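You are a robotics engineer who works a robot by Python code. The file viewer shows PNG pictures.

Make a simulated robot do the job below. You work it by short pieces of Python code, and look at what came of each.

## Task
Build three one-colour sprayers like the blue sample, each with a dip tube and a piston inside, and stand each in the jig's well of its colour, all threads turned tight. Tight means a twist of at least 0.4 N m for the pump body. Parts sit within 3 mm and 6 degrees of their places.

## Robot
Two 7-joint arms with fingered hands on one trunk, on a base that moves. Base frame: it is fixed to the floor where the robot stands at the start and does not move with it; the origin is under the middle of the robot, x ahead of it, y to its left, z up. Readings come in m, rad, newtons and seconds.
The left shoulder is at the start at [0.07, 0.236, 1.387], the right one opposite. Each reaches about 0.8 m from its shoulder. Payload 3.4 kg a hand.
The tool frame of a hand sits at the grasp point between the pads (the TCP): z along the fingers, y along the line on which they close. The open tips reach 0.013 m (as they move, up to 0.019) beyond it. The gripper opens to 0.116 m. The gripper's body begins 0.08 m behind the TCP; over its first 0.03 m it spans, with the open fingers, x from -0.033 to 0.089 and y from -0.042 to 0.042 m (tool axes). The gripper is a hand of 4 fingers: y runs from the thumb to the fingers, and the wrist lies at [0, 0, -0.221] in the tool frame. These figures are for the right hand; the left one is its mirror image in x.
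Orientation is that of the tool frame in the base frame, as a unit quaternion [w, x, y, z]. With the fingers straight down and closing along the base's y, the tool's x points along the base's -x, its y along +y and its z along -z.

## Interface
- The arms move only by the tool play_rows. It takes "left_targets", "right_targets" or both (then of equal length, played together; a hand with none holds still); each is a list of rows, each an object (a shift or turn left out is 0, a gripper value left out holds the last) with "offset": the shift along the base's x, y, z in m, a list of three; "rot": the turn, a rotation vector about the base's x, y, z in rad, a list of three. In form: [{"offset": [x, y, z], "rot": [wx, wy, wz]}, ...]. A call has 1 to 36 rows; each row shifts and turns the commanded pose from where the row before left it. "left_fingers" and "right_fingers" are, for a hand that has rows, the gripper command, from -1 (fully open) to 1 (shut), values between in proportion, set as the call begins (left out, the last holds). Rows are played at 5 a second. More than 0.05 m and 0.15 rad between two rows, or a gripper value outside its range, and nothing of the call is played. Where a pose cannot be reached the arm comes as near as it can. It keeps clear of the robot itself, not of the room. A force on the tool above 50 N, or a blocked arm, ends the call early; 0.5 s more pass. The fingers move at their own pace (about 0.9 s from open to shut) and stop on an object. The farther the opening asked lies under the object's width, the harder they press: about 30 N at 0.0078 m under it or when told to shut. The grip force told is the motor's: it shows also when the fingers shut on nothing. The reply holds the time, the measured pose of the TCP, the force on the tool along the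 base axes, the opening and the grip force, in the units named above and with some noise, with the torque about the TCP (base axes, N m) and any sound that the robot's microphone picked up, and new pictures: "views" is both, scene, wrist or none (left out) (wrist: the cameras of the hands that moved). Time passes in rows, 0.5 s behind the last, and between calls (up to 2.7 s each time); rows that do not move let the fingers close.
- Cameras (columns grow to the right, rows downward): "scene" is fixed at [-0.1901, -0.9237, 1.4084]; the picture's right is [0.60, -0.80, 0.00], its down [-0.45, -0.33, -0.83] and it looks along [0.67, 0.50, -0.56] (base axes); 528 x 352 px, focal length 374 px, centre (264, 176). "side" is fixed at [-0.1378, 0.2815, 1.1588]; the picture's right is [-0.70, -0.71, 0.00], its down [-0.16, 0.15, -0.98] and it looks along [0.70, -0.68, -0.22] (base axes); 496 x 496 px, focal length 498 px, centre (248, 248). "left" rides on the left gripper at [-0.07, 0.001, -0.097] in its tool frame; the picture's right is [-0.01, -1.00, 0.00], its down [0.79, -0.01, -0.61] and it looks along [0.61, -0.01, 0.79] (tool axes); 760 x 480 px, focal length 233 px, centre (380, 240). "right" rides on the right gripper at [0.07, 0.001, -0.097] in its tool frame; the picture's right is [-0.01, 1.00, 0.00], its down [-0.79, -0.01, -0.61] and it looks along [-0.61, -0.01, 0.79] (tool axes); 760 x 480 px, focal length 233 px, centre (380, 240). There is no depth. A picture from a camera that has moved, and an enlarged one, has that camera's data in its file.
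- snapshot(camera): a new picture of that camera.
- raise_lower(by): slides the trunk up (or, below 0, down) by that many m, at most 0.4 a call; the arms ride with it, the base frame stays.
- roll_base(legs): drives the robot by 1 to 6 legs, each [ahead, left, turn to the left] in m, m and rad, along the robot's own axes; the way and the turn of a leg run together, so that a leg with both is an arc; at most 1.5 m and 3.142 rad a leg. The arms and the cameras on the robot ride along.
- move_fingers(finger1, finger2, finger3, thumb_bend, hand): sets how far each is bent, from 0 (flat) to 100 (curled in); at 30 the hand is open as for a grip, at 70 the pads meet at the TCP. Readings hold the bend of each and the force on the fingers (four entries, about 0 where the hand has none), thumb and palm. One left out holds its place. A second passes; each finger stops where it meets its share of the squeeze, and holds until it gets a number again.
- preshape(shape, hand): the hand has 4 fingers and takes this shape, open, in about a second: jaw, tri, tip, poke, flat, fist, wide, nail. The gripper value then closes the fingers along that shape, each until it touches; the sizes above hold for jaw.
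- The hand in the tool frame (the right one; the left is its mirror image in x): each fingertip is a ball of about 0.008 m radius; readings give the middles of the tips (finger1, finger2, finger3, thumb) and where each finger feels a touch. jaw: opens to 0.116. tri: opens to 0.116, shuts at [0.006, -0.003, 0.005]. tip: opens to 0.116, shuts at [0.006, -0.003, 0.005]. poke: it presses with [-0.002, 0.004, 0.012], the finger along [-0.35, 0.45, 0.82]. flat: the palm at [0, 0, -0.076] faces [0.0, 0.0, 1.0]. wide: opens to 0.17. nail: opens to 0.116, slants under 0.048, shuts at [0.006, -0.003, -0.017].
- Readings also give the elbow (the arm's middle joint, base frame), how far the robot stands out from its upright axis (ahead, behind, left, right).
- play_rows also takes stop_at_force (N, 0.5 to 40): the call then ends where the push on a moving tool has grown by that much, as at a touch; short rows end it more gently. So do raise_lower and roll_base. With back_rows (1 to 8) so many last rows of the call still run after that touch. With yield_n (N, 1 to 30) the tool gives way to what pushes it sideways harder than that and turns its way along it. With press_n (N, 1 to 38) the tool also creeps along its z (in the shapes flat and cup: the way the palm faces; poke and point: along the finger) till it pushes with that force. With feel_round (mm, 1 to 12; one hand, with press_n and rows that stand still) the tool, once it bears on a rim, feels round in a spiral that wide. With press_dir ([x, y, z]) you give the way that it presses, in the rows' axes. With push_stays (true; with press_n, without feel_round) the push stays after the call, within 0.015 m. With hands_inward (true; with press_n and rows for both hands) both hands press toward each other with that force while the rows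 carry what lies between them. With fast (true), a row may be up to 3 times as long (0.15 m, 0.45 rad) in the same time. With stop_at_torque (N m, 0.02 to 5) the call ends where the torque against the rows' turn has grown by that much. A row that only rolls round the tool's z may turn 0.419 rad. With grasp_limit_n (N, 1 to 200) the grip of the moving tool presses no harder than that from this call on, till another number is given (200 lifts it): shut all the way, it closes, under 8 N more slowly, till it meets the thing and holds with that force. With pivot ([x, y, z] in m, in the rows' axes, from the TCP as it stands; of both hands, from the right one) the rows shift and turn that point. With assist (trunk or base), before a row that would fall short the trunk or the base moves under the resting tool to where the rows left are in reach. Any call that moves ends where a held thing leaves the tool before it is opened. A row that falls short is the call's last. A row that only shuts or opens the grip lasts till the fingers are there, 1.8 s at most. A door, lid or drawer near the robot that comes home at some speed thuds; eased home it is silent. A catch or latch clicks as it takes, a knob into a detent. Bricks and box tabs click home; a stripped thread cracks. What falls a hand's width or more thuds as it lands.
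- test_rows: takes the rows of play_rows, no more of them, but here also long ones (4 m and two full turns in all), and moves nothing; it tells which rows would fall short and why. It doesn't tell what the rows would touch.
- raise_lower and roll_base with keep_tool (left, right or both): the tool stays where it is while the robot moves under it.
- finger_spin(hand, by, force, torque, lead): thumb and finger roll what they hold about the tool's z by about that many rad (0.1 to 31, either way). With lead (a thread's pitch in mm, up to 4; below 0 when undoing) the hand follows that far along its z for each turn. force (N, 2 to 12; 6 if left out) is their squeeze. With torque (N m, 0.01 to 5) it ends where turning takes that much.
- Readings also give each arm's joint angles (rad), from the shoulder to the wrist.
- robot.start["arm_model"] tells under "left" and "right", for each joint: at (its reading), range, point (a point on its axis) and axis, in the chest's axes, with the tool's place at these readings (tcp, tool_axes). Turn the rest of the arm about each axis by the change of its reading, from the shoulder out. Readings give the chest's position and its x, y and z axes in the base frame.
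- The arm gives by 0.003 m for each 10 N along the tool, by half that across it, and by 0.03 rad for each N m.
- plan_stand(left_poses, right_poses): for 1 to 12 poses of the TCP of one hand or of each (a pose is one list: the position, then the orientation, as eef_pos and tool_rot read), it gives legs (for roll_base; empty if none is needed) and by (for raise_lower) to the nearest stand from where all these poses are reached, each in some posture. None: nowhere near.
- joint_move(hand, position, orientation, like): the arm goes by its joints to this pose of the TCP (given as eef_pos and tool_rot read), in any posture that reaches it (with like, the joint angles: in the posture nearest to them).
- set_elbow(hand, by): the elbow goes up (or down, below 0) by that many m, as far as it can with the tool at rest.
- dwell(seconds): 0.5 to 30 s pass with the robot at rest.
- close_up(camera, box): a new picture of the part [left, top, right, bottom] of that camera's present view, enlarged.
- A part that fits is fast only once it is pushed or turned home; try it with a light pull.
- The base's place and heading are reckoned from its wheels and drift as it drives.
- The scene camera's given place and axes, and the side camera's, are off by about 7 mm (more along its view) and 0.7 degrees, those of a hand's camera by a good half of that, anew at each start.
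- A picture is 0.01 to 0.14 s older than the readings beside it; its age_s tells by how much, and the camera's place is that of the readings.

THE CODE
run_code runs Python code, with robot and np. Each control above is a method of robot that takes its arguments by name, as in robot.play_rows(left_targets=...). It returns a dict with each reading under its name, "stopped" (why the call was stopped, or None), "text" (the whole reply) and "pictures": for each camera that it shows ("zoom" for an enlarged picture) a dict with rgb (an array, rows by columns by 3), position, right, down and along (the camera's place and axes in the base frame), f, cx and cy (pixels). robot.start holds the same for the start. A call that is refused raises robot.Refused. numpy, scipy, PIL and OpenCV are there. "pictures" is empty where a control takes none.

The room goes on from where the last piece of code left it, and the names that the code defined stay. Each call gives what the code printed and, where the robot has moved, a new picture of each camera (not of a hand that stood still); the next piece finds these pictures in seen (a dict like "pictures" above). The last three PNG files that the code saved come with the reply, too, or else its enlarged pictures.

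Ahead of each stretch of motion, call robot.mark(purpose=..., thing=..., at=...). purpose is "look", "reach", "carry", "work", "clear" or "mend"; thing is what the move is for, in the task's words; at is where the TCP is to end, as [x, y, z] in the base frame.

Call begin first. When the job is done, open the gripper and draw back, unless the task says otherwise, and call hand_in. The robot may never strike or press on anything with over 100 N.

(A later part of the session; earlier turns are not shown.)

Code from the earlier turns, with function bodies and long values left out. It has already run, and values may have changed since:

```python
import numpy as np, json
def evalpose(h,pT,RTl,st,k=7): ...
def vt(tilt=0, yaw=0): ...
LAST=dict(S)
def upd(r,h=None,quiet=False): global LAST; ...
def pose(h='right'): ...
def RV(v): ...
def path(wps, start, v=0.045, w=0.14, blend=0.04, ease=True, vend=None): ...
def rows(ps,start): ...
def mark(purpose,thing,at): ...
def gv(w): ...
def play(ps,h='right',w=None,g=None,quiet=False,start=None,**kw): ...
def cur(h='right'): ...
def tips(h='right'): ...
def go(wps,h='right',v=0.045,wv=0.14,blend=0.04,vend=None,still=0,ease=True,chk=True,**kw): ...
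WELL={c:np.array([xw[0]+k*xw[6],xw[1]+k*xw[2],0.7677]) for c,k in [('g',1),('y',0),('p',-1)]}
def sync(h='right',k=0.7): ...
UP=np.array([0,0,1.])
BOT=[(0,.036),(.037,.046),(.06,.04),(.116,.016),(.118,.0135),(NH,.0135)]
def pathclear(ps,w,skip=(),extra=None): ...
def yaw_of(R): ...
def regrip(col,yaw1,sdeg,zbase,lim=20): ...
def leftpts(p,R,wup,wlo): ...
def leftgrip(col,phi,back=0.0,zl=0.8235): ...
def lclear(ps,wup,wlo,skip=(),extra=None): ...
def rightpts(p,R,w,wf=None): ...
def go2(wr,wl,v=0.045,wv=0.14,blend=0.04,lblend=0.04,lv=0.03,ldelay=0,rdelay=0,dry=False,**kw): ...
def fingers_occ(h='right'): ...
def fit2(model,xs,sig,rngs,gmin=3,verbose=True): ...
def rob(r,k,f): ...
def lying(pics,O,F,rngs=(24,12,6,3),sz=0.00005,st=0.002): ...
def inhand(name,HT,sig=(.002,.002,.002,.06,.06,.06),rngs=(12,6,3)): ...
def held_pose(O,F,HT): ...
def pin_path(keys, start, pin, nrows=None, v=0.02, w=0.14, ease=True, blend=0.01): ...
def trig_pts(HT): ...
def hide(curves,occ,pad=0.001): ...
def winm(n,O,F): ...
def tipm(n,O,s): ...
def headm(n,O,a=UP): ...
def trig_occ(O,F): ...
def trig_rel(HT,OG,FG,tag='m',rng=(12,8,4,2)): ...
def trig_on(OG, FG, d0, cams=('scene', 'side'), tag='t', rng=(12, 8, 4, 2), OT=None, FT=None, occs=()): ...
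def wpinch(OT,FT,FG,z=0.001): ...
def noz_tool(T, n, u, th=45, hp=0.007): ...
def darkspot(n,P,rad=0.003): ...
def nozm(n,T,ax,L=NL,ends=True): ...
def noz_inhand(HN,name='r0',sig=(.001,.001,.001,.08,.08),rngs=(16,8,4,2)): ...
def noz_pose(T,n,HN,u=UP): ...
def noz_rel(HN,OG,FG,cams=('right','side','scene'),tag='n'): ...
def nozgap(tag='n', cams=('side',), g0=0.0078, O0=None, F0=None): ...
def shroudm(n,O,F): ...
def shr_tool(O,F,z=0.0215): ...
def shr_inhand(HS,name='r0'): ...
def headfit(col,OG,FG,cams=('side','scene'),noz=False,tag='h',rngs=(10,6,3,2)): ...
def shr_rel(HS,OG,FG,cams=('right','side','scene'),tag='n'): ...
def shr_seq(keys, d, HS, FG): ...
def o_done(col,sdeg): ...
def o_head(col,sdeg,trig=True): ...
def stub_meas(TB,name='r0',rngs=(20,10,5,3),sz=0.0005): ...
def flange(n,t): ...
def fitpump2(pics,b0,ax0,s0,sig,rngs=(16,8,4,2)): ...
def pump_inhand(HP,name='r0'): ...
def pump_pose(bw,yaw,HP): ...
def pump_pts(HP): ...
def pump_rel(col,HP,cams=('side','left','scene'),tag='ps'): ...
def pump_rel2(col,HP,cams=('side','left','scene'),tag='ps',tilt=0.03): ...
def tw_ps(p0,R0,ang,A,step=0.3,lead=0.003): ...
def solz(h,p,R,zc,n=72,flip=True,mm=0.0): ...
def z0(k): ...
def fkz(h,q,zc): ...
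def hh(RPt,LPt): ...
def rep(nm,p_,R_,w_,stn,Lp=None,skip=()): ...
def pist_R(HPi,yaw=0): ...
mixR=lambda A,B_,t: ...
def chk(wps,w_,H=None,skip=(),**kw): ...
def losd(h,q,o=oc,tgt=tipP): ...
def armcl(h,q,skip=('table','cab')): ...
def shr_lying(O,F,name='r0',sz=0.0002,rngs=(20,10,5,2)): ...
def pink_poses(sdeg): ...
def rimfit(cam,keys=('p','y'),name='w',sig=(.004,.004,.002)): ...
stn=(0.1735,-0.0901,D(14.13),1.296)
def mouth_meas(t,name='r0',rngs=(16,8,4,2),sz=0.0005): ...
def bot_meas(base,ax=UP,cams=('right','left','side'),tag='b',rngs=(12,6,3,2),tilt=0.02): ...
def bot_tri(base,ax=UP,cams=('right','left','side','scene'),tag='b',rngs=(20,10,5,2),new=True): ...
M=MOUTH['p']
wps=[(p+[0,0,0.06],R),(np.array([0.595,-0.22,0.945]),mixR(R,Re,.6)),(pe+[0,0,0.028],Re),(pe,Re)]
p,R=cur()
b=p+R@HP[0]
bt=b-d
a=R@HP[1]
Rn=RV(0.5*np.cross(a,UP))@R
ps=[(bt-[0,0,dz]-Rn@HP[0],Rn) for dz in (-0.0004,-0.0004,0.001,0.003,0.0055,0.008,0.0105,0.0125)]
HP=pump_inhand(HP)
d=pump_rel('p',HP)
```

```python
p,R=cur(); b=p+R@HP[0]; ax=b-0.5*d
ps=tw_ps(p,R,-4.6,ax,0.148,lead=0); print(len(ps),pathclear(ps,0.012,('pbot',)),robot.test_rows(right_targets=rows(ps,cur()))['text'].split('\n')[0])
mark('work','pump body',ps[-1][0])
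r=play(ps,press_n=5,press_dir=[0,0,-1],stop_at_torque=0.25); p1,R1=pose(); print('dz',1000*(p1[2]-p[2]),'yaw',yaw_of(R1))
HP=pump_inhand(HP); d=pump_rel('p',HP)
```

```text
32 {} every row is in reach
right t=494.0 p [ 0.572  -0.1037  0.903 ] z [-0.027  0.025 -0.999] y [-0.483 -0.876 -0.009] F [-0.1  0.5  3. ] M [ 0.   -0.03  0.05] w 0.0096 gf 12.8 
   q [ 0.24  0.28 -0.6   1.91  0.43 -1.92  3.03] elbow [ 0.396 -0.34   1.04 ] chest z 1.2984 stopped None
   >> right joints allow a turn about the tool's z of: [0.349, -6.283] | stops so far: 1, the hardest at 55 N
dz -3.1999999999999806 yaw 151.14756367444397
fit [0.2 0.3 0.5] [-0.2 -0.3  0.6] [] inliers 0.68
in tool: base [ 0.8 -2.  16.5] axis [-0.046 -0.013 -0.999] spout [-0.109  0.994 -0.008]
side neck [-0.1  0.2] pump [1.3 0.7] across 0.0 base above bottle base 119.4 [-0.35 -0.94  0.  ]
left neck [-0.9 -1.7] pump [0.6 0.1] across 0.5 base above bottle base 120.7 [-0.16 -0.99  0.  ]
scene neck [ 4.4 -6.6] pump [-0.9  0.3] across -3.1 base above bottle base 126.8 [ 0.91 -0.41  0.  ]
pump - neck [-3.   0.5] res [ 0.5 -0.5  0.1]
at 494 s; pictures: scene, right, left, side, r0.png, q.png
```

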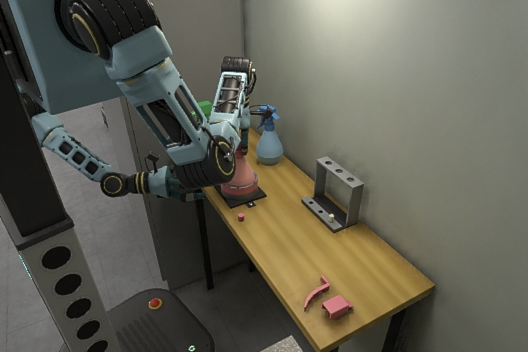

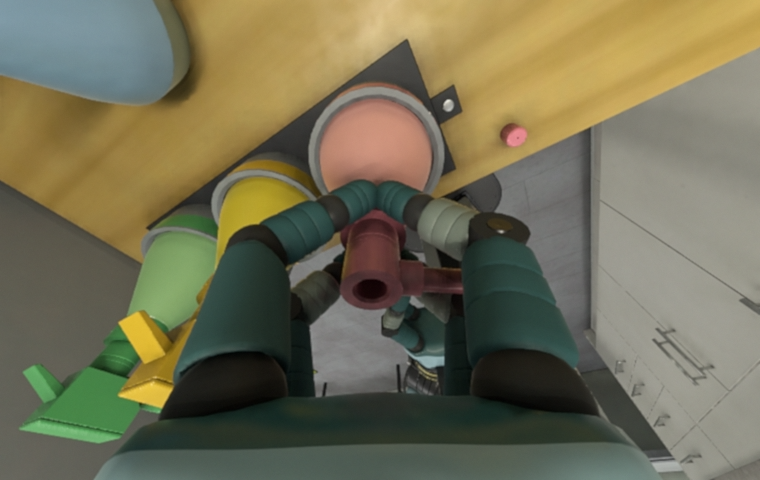

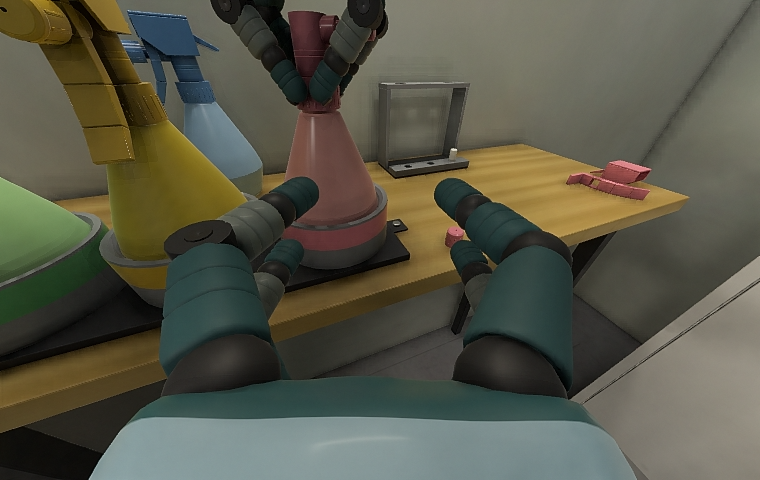

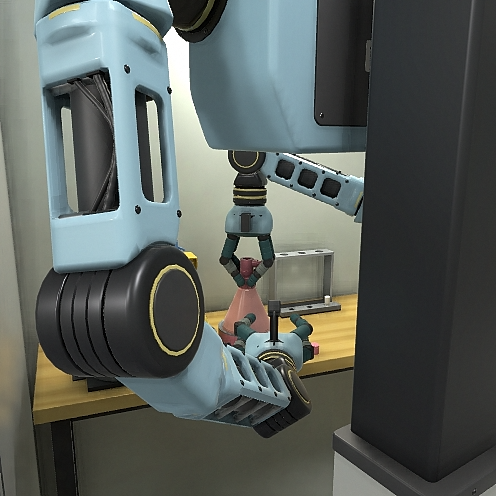

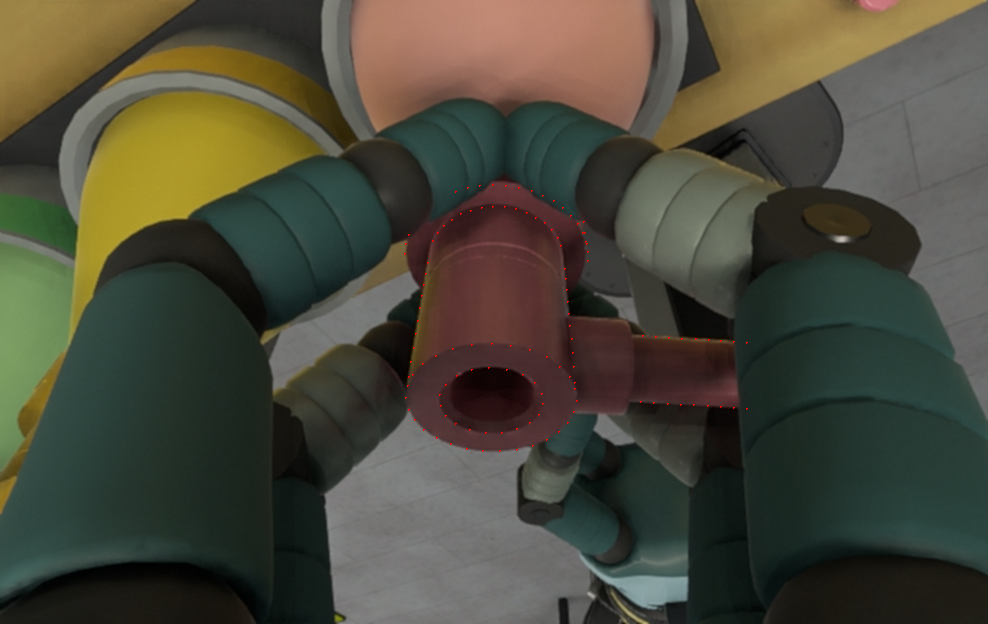

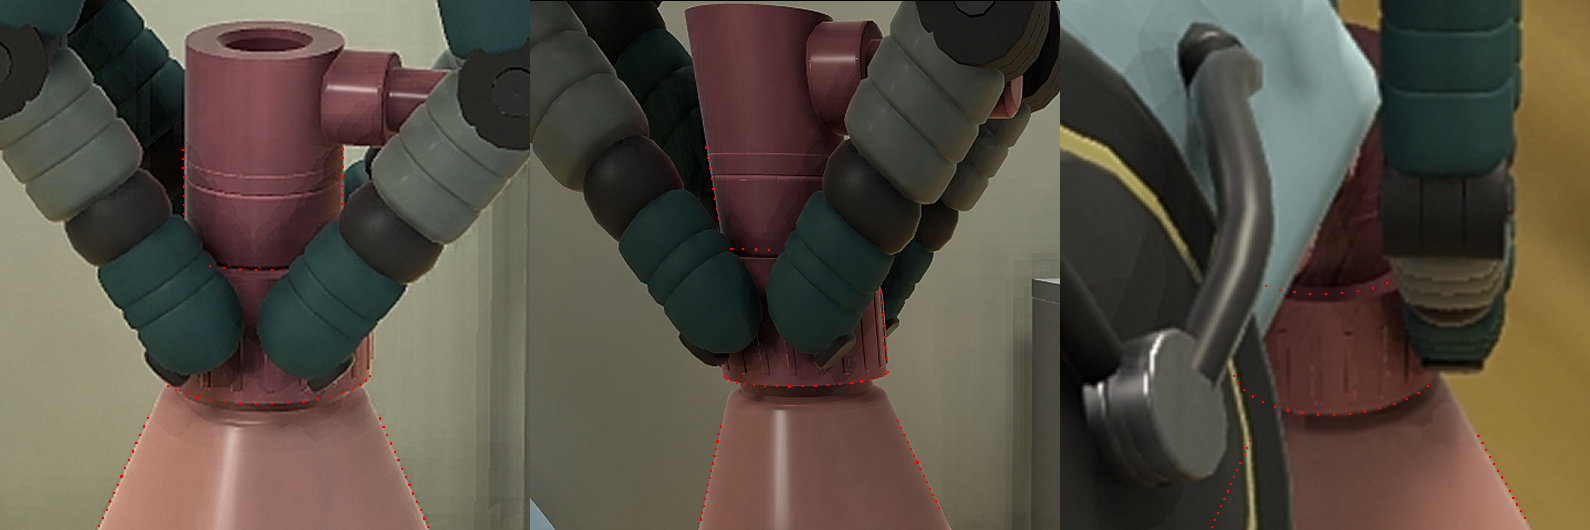

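```python
p,R=cur(); pc=np.array([M[0],M[1],WELL['p'][2]+0.1197+0.0165])
pp=[(pc,vt(0,y)) for y in range(0,360,15)]
print(pathclear(pp,0.10,('pbot',)),min(hh(rightpts(a,b_,0.10),leftpts(*cur('left'),0.06,0.092)) for a,b_ in pp))
mark('reach','pump body',pc)
b,a_,s_=regrip('p',145,235,0.1197)
```

```text
{'ybot': 27} 34.2453490442497
right t=499.2 p [ 0.5694 -0.1023  0.9021] z [ 0.002 -0.002 -1.   ] y [-0.573 -0.82   0.001] F [-0.   0.3  0.5] M [ 0.01 -0.01  0.01] w 0.1009 gf 0.1 
   q [ 1.09  0.68 -1.6   1.92  1.09 -1.4  -2.57] elbow [ 0.533 -0.397  1.189] chest z 1.2977 stopped None
   >> right joints allow a turn about the tool's z of: [6.283, -0.524] | stops so far: 1, the hardest at 55 N
   err mm [-1.2  0.1 -1.8] rot [-0.002 -0.002  0.001]
fit [-0.      0.0004 -0.0005 -0.0036 -0.016   0.0549] inliers 0.66
base in tool [ 0.0008 -0.0008  0.0157] spout -121.85137421818334
at 499 s; pictures: scene, right, left, side, gp4.png
```

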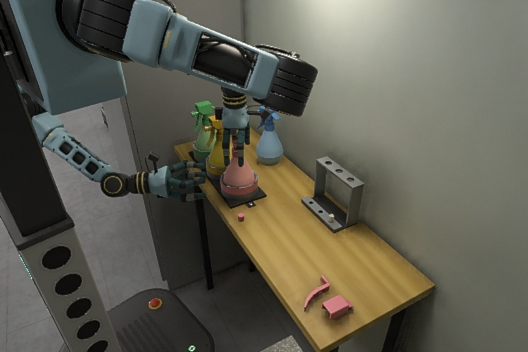

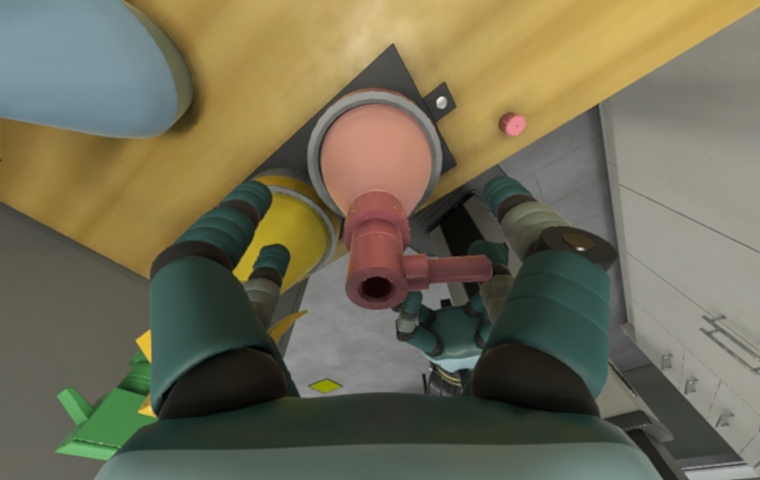

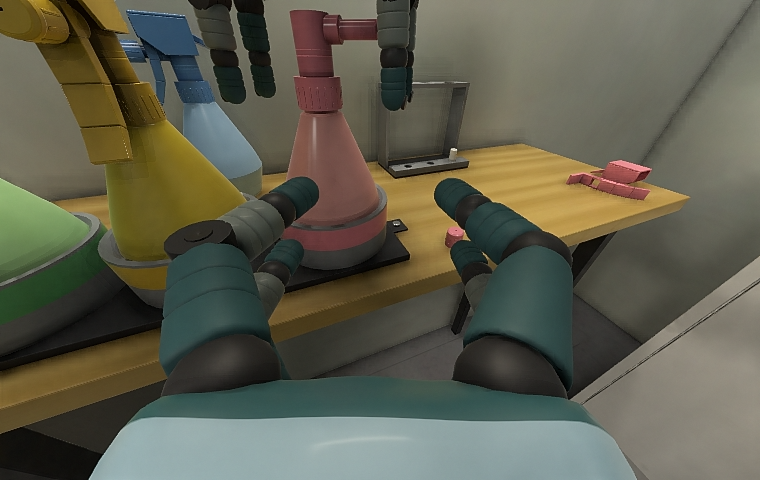

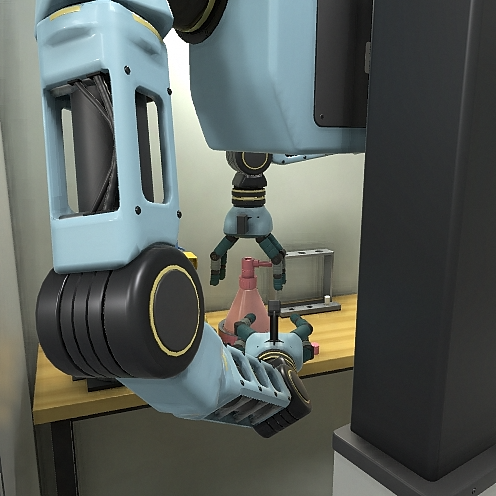

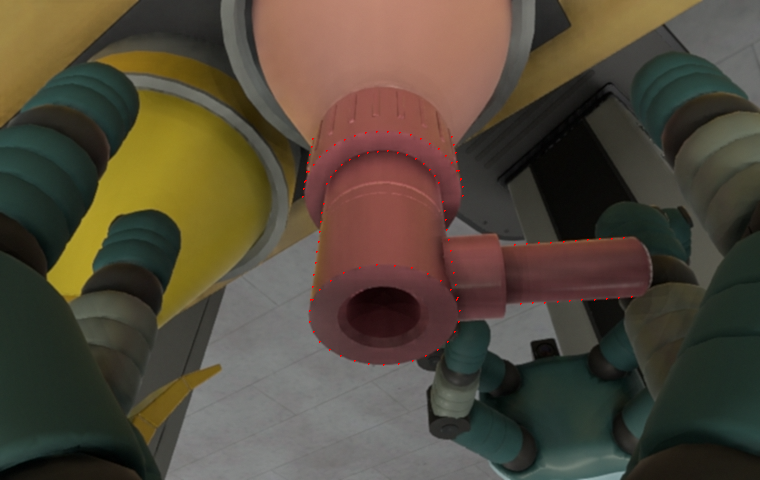

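```python
st_=(stn[0],stn[1],stn[2],LAST['chest position'][2])
pl,Rl=cur('left'); print(pl,np.round(Rl,3),LAST['left_joint angles'])
for phi in (0,-6,-12,-16,-22):
    pg,Rg=leftgrip('p',phi,-0.0015,0.826)
    wl=[(pg-Rg[:,2]*0.06,Rg),(pg,Rg)]; psl=path(wl,cur('left'),v=0.03)
    print(phi,np.round(pg,4),round(evalpose('left',pg,Rg,st_)[0],2),lclear(psl,0.092,0.092),lclear(psl[-1:],0.06,0.085),robot.test_rows(left_targets=rows(psl,cur('left')))['text'].split('\n')[0])
print(BOT)
```

```text
[ 0.457  -0.1046  0.8461] [[-0.001  0.374  0.927]
 [-0.004  0.927 -0.374]
 [-1.    -0.004  0.   ]] [-0.34, 0.197, -0.993, 1.335, 0.546, 0.733, 0.958]
0 [ 0.569  -0.1025  0.845 ] 0.22 {'ybot': 10, 'wells': 5, 'pbot': 5} {'ybot': 13, 'wells': 5, 'pbot': 2} every row is in reach
-6 [ 0.569  -0.1024  0.845 ] 0.37 {'ybot': 9, 'wells': 5, 'pbot': 5} {'ybot': 11, 'wells': 5, 'pbot': 2} every row is in reach
-12 [ 0.5691 -0.1022  0.845 ] 0.47 {'ybot': 6, 'wells': 4, 'pbot': 5} {'ybot': 7, 'wells': 4, 'pbot': 2} every row is in reach
-16 [ 0.5691 -0.1021  0.845 ] 0.51 {'ybot': 2, 'wells': 3, 'pbot': 5} {'ybot': 3, 'wells': 3, 'pbot': 2} every row is in reach
-22 [ 0.5691 -0.102   0.845 ] 0.54 {'ybot': -3, 'wells': 3, 'pbot': 5} {'ybot': -3, 'wells': 3, 'pbot': 2} every row is in reach
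[(0, 0.036), (0.037, 0.046), (0.06, 0.04), (0.116, 0.016), (0.118, 0.0135), (0.1315, 0.0135)]
at 499 s; pictures: scene, side
```

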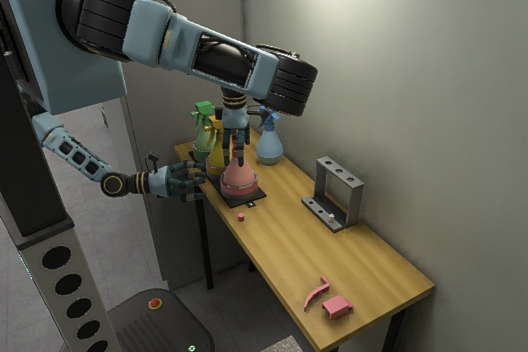

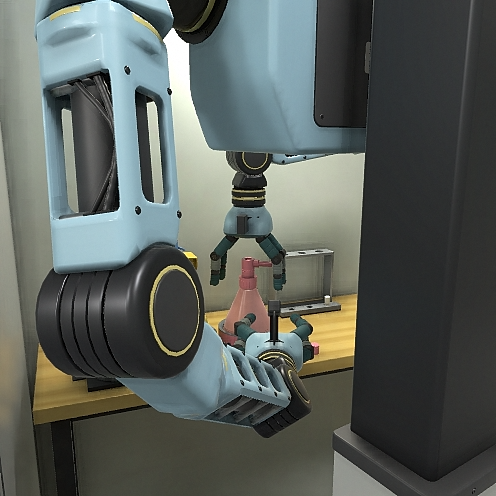

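```python
PHIp=-7
pg,Rg=leftgrip('p',PHIp,-0.0015,0.826); wl=[(pg-Rg[:,2]*0.07,Rg),(pg,Rg)]
cc=b+a_*0.012; p1=np.array([cc[0],cc[1],b[2]+0.0162]); R1=vt(0,151)
mark('reach','bottle',pg)
a,bl=go2([(p1,R1)],wl,lv=0.022,lblend=0.02,dry=True)
print(lclear(bl,0.092,0.092),[round(hh(rightpts(*a[i],max(0.02,0.1-0.025*max(0,i-1))),leftpts(*bl[i],0.092,0.092))) for i in range(len(a))])
for q_ in bl: print(np.round(q_[0],3),lclear([q_],0.092,0.092),lclear([q_],0.055,0.088))
```

```text
8 every row is in reach
left fingertips at the last pose, as now bent (base frame): [[0.501, -0.3, 0.864], [0.508, -0.287, 0.826], [0.456, -0.374, 0.826], [0.464, -0.361, 0.864]]
right fingertips at the last pose, as now bent (base frame): [[0.445, -0.379, 0.898], [0.421, -0.349, 0.898], [0.514, -0.279, 0.898], [0.537, -0.309, 0.898]]
{'ybot': 8, 'wells': 5, 'pbot': 5} [63, 47, 34, 30, 29, 28, 28, 29]
[ 0.465 -0.103  0.846] {} {}
[ 0.48  -0.099  0.846] {} {}
[ 0.5   -0.096  0.845] {'ybot': 28, 'wells': 19} {'ybot': 30, 'wells': 20}
[ 0.52  -0.096  0.845] {'ybot': 16, 'wells': 10, 'pbot': 21} {'ybot': 18, 'wells': 11, 'pbot': 20}
[ 0.541 -0.099  0.845] {'ybot': 10, 'wells': 6, 'pbot': 11} {'ybot': 12, 'wells': 6, 'pbot': 9}
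[ 0.556 -0.101  0.845] {'ybot': 10, 'wells': 5, 'pbot': 6} {'ybot': 11, 'wells': 5, 'pbot': 3}
[ 0.565 -0.102  0.845] {'ybot': 9, 'wells': 5, 'pbot': 5} {'ybot': 10, 'wells': 5, 'pbot': 2}
[ 0.569 -0.102  0.845] {'ybot': 8, 'wells': 5, 'pbot': 5} {'ybot': 9, 'wells': 5, 'pbot': 2}
at 499 s; pictures: scene, side
```

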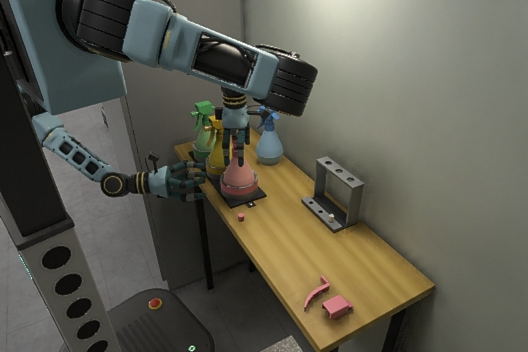

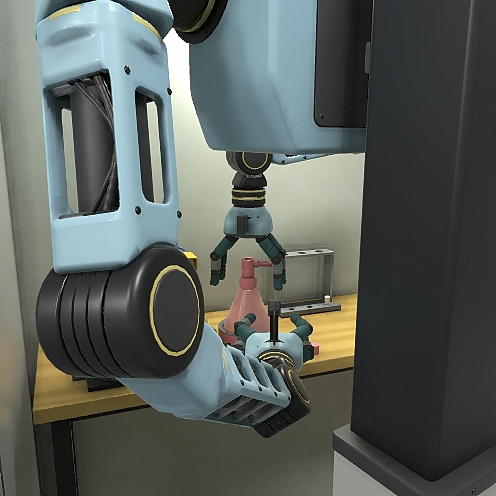

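```python
r=go2([(p1,R1)],wl,lv=0.022,lblend=0.02,left_fingers=gv(0.093),right_fingers=gv(0.02),grasp_limit_n=18); sync(); sync('left')
tips('left'); tips()
pl,Rl=pose('left'); print('bottle axis in left tool',np.round(1000*Rl.T@(np.r_[M[:2],0.845]-pl),1))
```

```text
right t=501.5 p [ 0.5715 -0.1035  0.9024] z [ 0.002 -0.    -1.   ] y [-0.485 -0.875 -0.001] F [-1.1  0.2  0.3] M [ 0.01 -0.01 -0.01] w 0.0195 gf 0.0 
   q [ 1.1   0.68 -1.61  1.92  1.1  -1.39 -2.67] elbow [ 0.534 -0.398  1.192] chest z 1.2982 stopped None
   >> left joints allow a turn about the tool's z of: [0.0, -2.269] | right joints allow a turn about the tool's z of: [6.283, -0.349] | stops so far: 1, the hardest at 55 N
left t=501.5 p [ 0.5701 -0.1016  0.846 ] z [ 0.992 -0.127 -0.001] y [0.127 0.992 0.003] F [ 0.1 -0.4 -0.6] M [-0.01 -0.   -0.01] w 0.0935 gf 0.1 
   q [-0.15 -0.12 -0.88  1.01  0.7   0.81  0.82] elbow [0.176 0.095 1.033] chest z 1.2982 stopped None
   >> left joints allow a turn about the tool's z of: [0.0, -2.269] | right joints allow a turn about the tool's z of: [6.283, -0.349] | stops so far: 1, the hardest at 55 N
    right err mm [ 0.9 -1.4 -0.7] [-0.    -0.002  0.   ]
    left err mm [1.1 0.8 1. ] [ 0.003  0.    -0.005]
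tips [[-19.2, 54.4, 4.6], [19.2, 53.8, 4.8], [19.2, -54.0, 5.2], [-18.7, -53.4, 4.7]] forces [0.0, 0.0, 0.1, 0.1, 0.1, 0.0] bend [38.0, 38.0, 38.0, 38.0]
tips [[19.0, 18.2, 5.1], [-19.4, 18.1, 3.8], [-18.1, -18.1, 5.2], [18.8, -18.0, 4.6]] forces [0.0, 0.1, 0.0, 0.0, 0.1, 0.0] bend [63.0, 63.0, 63.0, 63.0]
bottle axis in left tool [ 1.  -0.8  0.6]
at 501 s; pictures: scene, right, left, side
```

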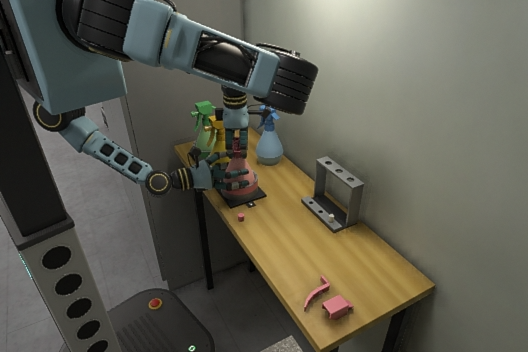

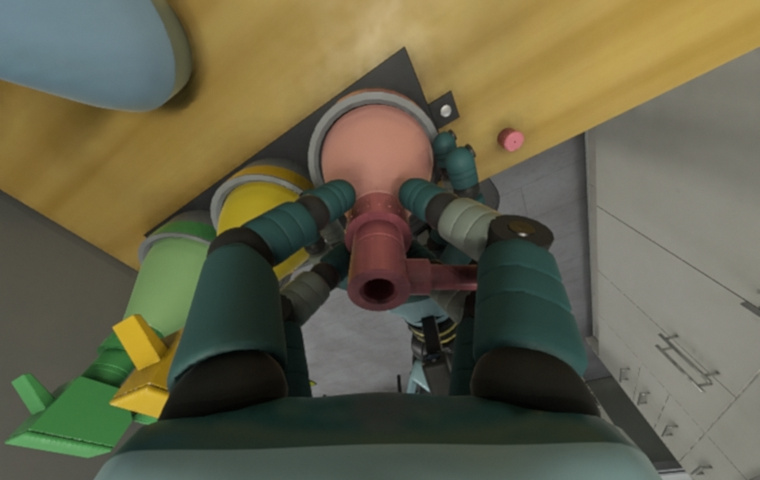

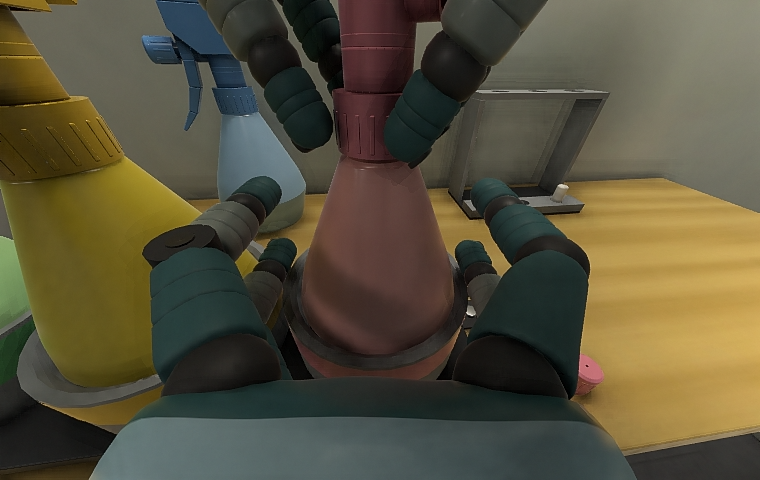

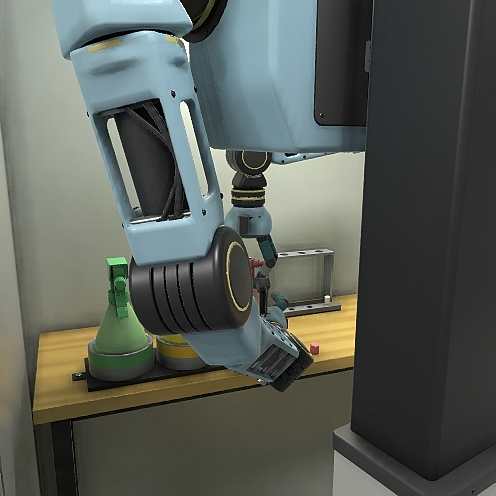

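```python
p,R=cur(); play([(p1+[0,0.0003,0],R1)],g=1,grasp_limit_n=18); tips()
r=play([(pg,Rg)],'left',g=1,grasp_limit_n=24); tips('left'); upd(r,'right')
HP=(np.array([0,0,0.016]),np.array([0,0,-1.]),np.array([-0.05,1.,0])); HP=pump_inhand(HP); p,R=pose(); print('axis',R@HP[1],'base',np.round(1000*(p+R@HP[0]-WELL['p']),1))
```

```text
right t=502.2 p [ 0.57   -0.1025  0.9023] z [ 0.002 -0.    -1.   ] y [-0.485 -0.875 -0.001] F [ 0.1 -0.1  0.7] M [ 0.   -0.03  0.  ] w 0.0058 gf 12.8 
   q [ 1.1   0.68 -1.61  1.92  1.1  -1.39 -2.67] elbow [ 0.533 -0.398  1.192] chest z 1.2982 stopped None
   >> right joints allow a turn about the tool's z of: [6.283, -0.349] | stops so far: 1, the hardest at 55 N
   err mm [-0.7 -0.7 -0.8] rot [-0.    -0.002  0.   ]
tips [[18.6, 12.8, 6.2], [-18.4, 13.1, 6.4], [-18.6, -14.9, 4.9], [18.3, -12.2, 5.4]] forces [1.7, 1.2, 0.9, 0.0, 2.0, 0.0] bend [66.0, 66.0, 66.0, 68.0]
left t=503.0 p [ 0.5688 -0.1016  0.8447] z [ 0.992 -0.127 -0.001] y [0.127 0.992 0.003] F [-0.5  0.6 -0.3] M [ 0.   -0.01 -0.04] w 0.0784 gf 0.1 
   q [-0.15 -0.12 -0.88  1.    0.7   0.81  0.82] elbow [0.176 0.095 1.033] chest z 1.2982 stopped None
   >> left joints allow a turn about the tool's z of: [0.0, -2.269] | stops so far: 1, the hardest at 55 N
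   err mm [-0.2  0.8 -0.3] rot [ 0.003  0.    -0.005]
tips [[-19.7, 44.7, 4.9], [19.8, 47.9, 4.9], [18.7, -48.4, 5.2], [-19.0, -45.2, 5.8]] forces [0.1, 0.3, 0.6, 0.1, 0.0, 0.0] bend [44.0, 43.0, 43.0, 43.0]
right t=503.0 p [ 0.5701 -0.1025  0.9023] z [ 0.002 -0.    -1.   ] y [-0.485 -0.875 -0.001] F [0.5 0.9 0.3] M [ 0.03  0.   -0.01] w 0.0101 gf 14.6 
   q [ 1.1   0.68 -1.61  1.92  1.1  -1.39 -2.67] elbow [ 0.533 -0.396  1.193] chest z 1.2982 stopped None
   >> left joints allow a turn about the tool's z of: [0.0, -2.269] | stops so far: 1, the hardest at 55 N
fit [-0.1  0.4  1.7] [-0.6 -1.9  0.1] [] inliers 0.61
in tool: base [ 0.4 -0.5 14.3] axis [-0.034  0.008 -0.999] spout [-0.048  1.     0.01 ]
axis [-0.0359  0.0097  0.9993] base [  0.2   0.2 120.3]
at 504 s; pictures: scene, right, left, side, r0.png
```

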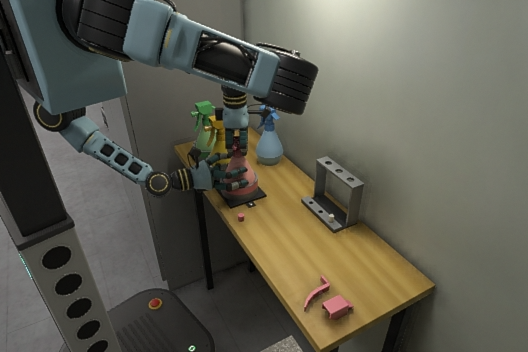

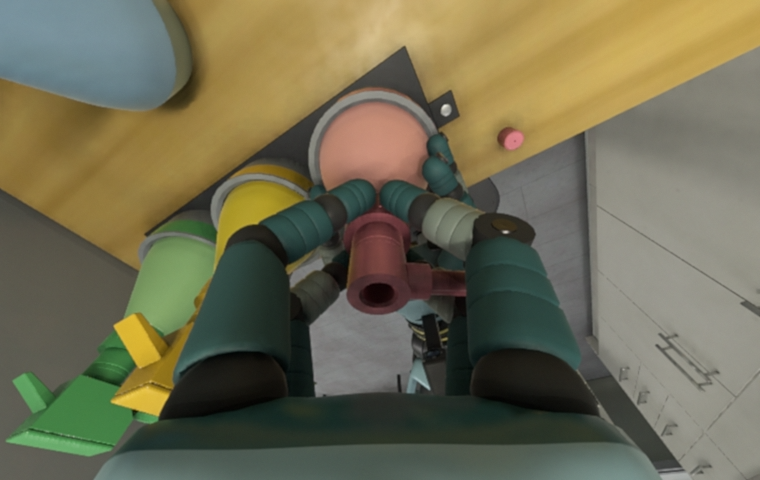

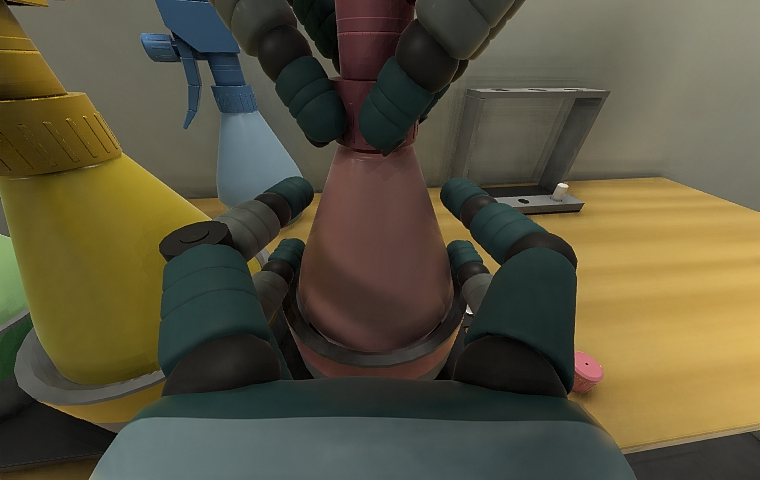

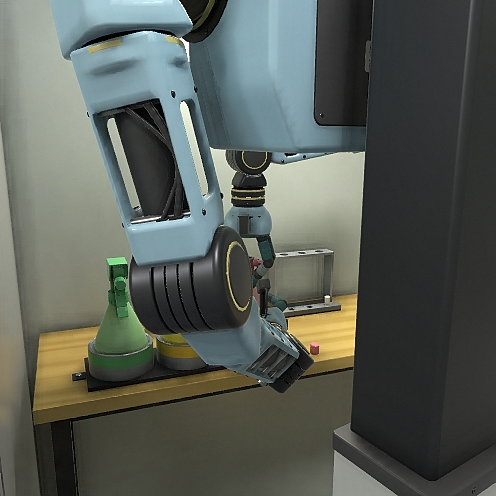

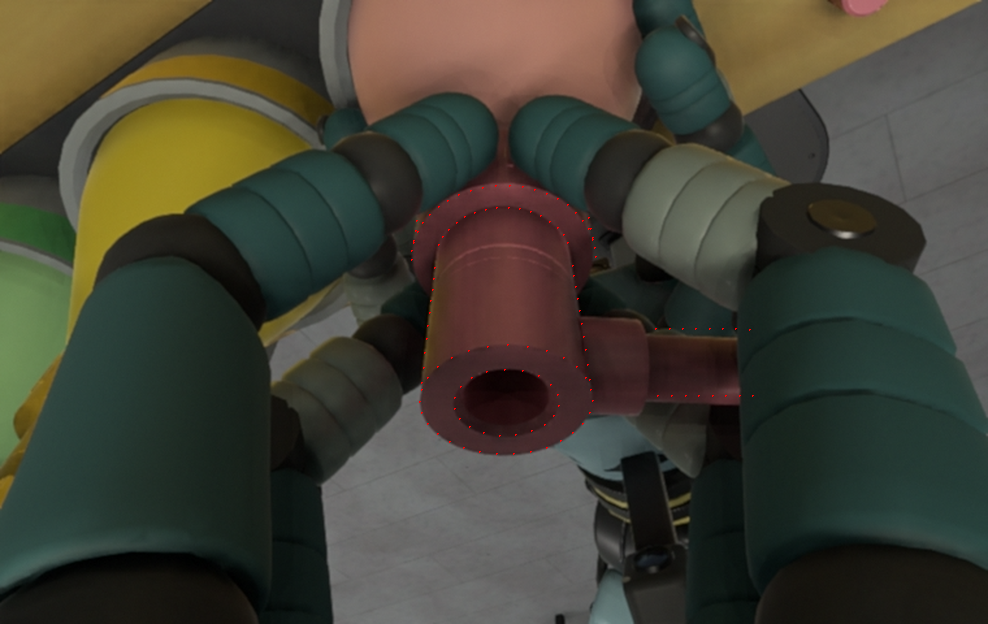

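```python
r=robot.dwell(seconds=0.5); upd(r,'right'); upd(r,'left'); tips('left'); tips()
HP=pump_inhand(HP); p,R=pose(); print('axis',R@HP[1],'base',np.round(1000*(p+R@HP[0]-WELL['p']),1))
```

```text
right t=504.4 p [ 0.5697 -0.1025  0.9019] z [ 0.  0. -1.] y [-0.485 -0.875  0.   ] F [-1.3  0.9 -0.6] M [-0.01  0.03  0.  ] w 0.0102 gf 17.6 
   q [ 1.1   0.68 -1.61  1.92  1.1  -1.39 -2.67] elbow [ 0.535 -0.4    1.193] chest z 1.2982 stopped None
   >> stops so far: 1, the hardest at 55 N
left t=504.4 p [ 0.5693 -0.1016  0.845 ] z [ 0.992 -0.126 -0.   ] y [0.126 0.992 0.001] F [1.1 0.2 2.4] M [ 0.05  0.06 -0.03] w 0.0547 gf 23.9 
   q [-0.15 -0.12 -0.88  1.    0.7   0.81  0.82] elbow [0.177 0.098 1.029] chest z 1.2982 stopped None
   >> stops so far: 1, the hardest at 55 N
tips [[-18.6, 29.7, 4.8], [18.6, 44.7, 5.5], [18.9, -44.6, 5.6], [-18.7, -30.6, 3.8]] forces [17.9, 17.4, 17.3, 0.1, 18.4, 0.0] bend [55.0, 45.0, 44.0, 54.0]
tips [[18.8, 7.9, 3.9], [-18.9, 9.0, 2.7], [-19.4, -12.3, 4.1], [20.5, -7.3, 1.9]] forces [13.9, 16.5, 16.8, 0.0, 11.8, 0.0] bend [71.0, 70.0, 68.0, 68.0]
fit [0.4 0.4 0.6] [-0.4  0.1 -2.8] [] inliers 0.74
in tool: base [ 0.7 -0.8 13.7] axis [-0.036 -0.001 -0.999] spout [-0.097  0.997  0.003]
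axis [-0.0316  0.0182  0.9993] base [  0.1   0.4 120.5]
at 504 s; pictures: scene, left, side, r0.png
```

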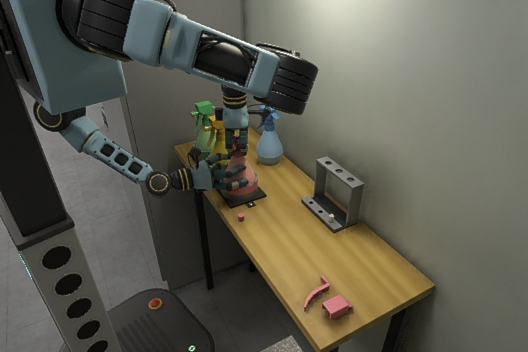

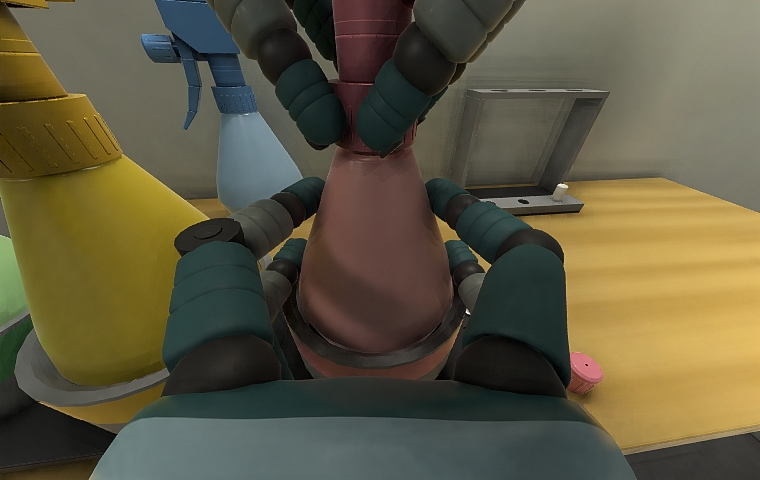

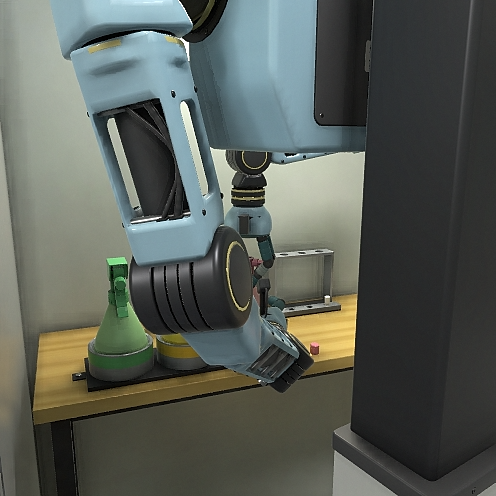

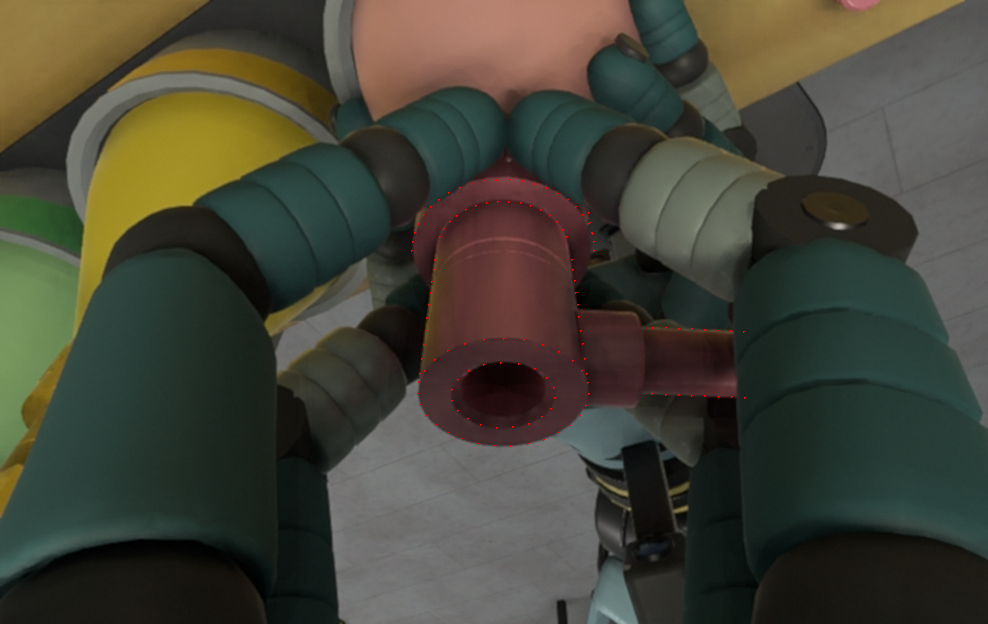

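```python
sync(); p,R=cur(); b=p+R@HP[0]; ax=b+R@HP[1]*0.008
ps=tw_ps(p,R,-4.7,ax,0.148,lead=0.003); print(len(ps),robot.test_rows(right_targets=rows(ps,cur()))['text'].split('\n')[0],min(hh(rightpts(a,b_,0.012),leftpts(*cur('left'),0.055,0.085)) for a,b_ in ps))
mark('work','pump body',ps[-1][0])
r=play(ps,stop_at_torque=0.2); p1,R1=pose(); print('dz',1000*(p1[2]-p[2]),'yaw',yaw_of(R1)); upd(r,'left')
HP=pump_inhand(HP); p,R=pose(); print('axis',R@HP[1],'base',np.round(1000*(p+R@HP[0]-WELL['p']),1))
```

```text
32 every row is in reach 16.65182439576492
right t=511.4 p [ 0.571  -0.1018  0.8991] z [-0.004  0.004 -1.   ] y [ 0.879 -0.476 -0.006] F [-0.   0.3  0.3] M [-0.11  0.03  0.02] w 0.0089 gf 17.7 
   q [ 0.46  0.5  -0.9   1.9   0.68 -1.77  1.71] elbow [ 0.447 -0.377  1.082] chest z 1.2978 stopped None
   >> right joints allow a turn about the tool's z of: [1.92, -5.061] | stops so far: 1, the hardest at 55 N
   err mm [-0.2  0.7 -0.9] rot [ 0.004  0.004 -0.002]
dz -3.1649746794263356 yaw -118.41904498666658
left t=511.4 p [ 0.5691 -0.1012  0.8444] z [ 0.992 -0.128 -0.   ] y [0.128 0.992 0.001] F [ 0.9  0.4 -0.1] M [ 0.04 -0.02 -0.02] w 0.0538 gf 23.9 
   q [-0.15 -0.12 -0.88  1.    0.7   0.81  0.82] elbow [0.173 0.095 1.031] chest z 1.2978 stopped None
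   >> right joints allow a turn about the tool's z of: [1.92, -5.061] | stops so far: 1, the hardest at 55 N
fit [-1.   1.1  0.2] [-0.9 -0.8 -1.1] [] inliers 0.71
in tool: base [ 0.9 -1.8 13.6] axis [-0.028 -0.021 -0.999] spout [-0.116  0.994 -0.018]
axis [-0.028  -0.0194  0.9994] base [ -0.7   2.5 117.8]
at 511 s; pictures: scene, right, left, side, r0.png
```

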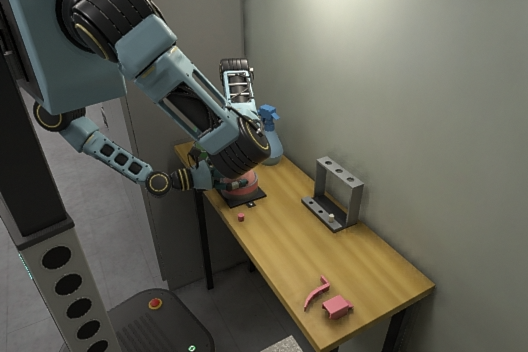

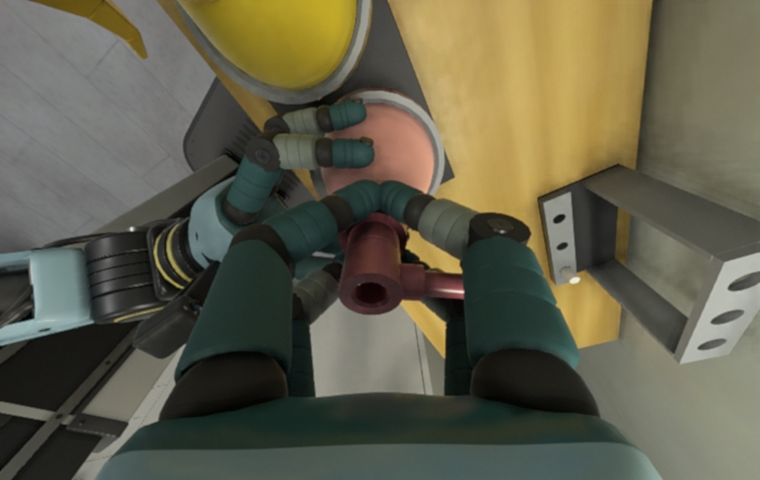

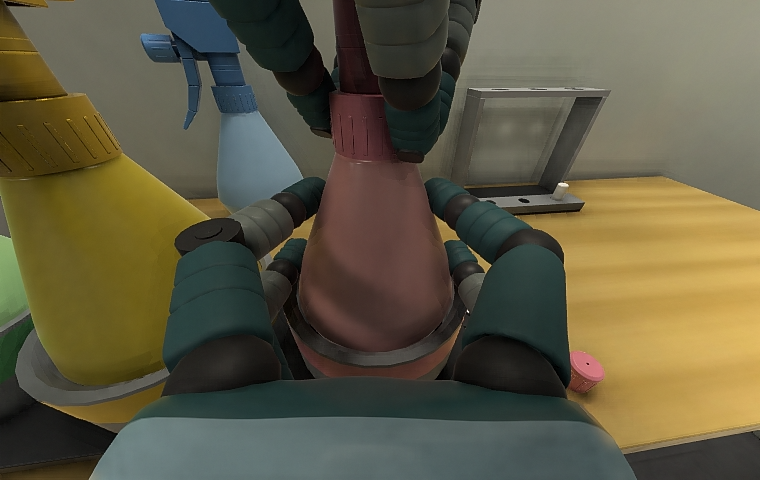

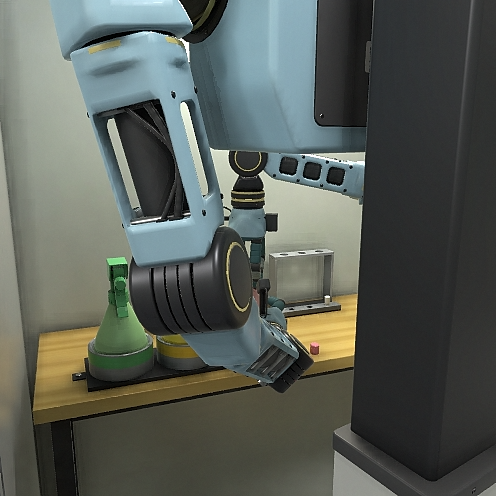

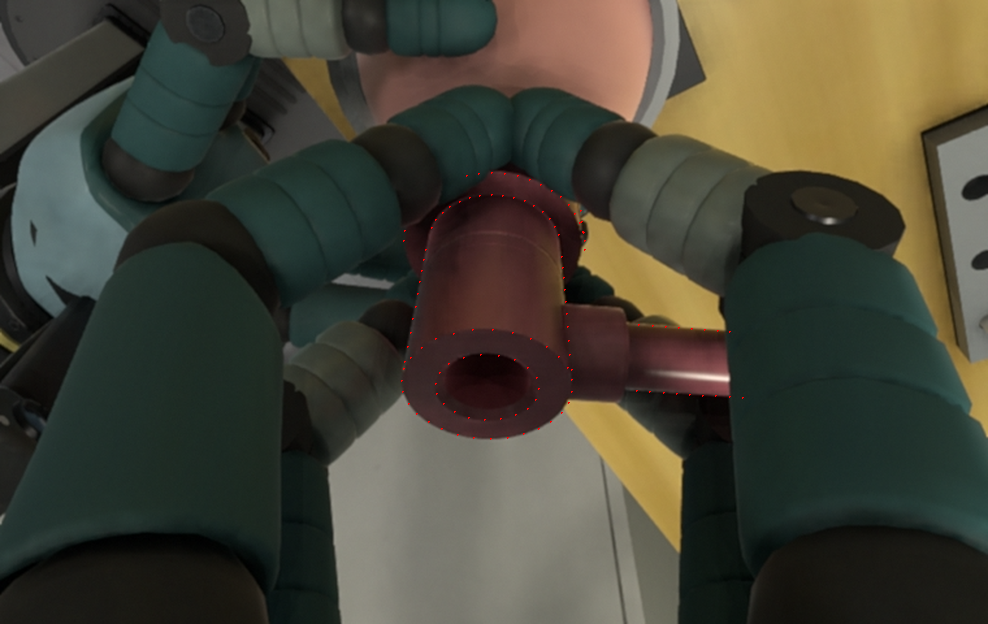

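```python
sync(); p,R=cur(); b=p+R@HP[0]; ax=b+R@HP[1]*0.008
ps=tw_ps(p,R,-1.2,ax,0.04,lead=0.003); print(len(ps),robot.test_rows(right_targets=rows(ps,cur()))['text'].split('\n')[0])
r=play(ps,stop_at_torque=0.42); p1,R1=pose(); print('dz',1000*(p1[2]-p[2]),'yaw',yaw_of(R1)); upd(r,'left'); tips()
HP=pump_inhand(HP); p,R=pose(); print('axis',R@HP[1],'base',np.round(1000*(p+R@HP[0]-WELL['p']),1),'spout',np.degrees(np.arctan2(*(R@HP[2])[[1,0]])))
```

```text
30 every row is in reach
right t=518.5 p [ 0.5699 -0.1025  0.8986] z [ 0.002  0.    -1.   ] y [ 0.079 -0.997 -0.   ] F [ 0.6 -2.4  0. ] M [-0.02  0.    0.23] w 0.0084 gf 18.0 
   q [ 0.29  0.35 -0.7   1.91  0.47 -1.88  2.54] elbow [ 0.409 -0.353  1.052] chest z 1.2982 stopped stopped in row 26 (right hand): the torque grew by the amount asked; the commanded pose is now the measured one
   >> right joints allow a turn about the tool's z of: [0.873, -6.109] | stops so far: 1, the hardest at 55 N | stopped in row 26 (right hand): the torque grew by the amount asked; the commanded pose is now the measured one
dz -0.7762669945492462 yaw -175.46202369925228
left t=518.5 p [ 0.5685 -0.1014  0.8447] z [ 0.989 -0.146  0.001] y [ 0.146  0.989 -0.007] F [-0.8  2.3  2.6] M [-0.04  0.01 -0.2 ] w 0.0537 gf 24.0 
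   q [-0.14 -0.11 -0.89  1.01  0.7   0.8   0.84] elbow [0.178 0.099 1.031] chest z 1.2982 stopped stopped in row 26 (right hand): the torque grew by the amount asked; the commanded pose is now the measured one
   >> right joints allow a turn about the tool's z of: [0.873, -6.109] | stops so far: 1, the hardest at 55 N | stopped in row 26 (right hand): the torque grew by the amount asked; the commanded pose is now the measured one
tips [[19.3, 5.6, 2.2], [-18.7, 8.8, 3.2], [-19.0, -10.9, 4.2], [20.0, -4.7, 1.3]] forces [30.3, 17.2, 31.7, 0.0, 12.1, 0.0] bend [72.0, 70.0, 68.0, 68.0]
fit [-0.1  0.2  0.2] [ 0.5 -0.4  2.3] [] inliers 0.66
in tool: base [ 1.  -2.1 13.4] axis [-0.036 -0.012 -0.999] spout [-0.077  0.998 -0.009]
axis [-0.0386  0.0082  0.9992] base [  0.2   2.2 117.5] spout -89.85100718070919
at 519 s; pictures: scene, right, left, side, r0.png
```

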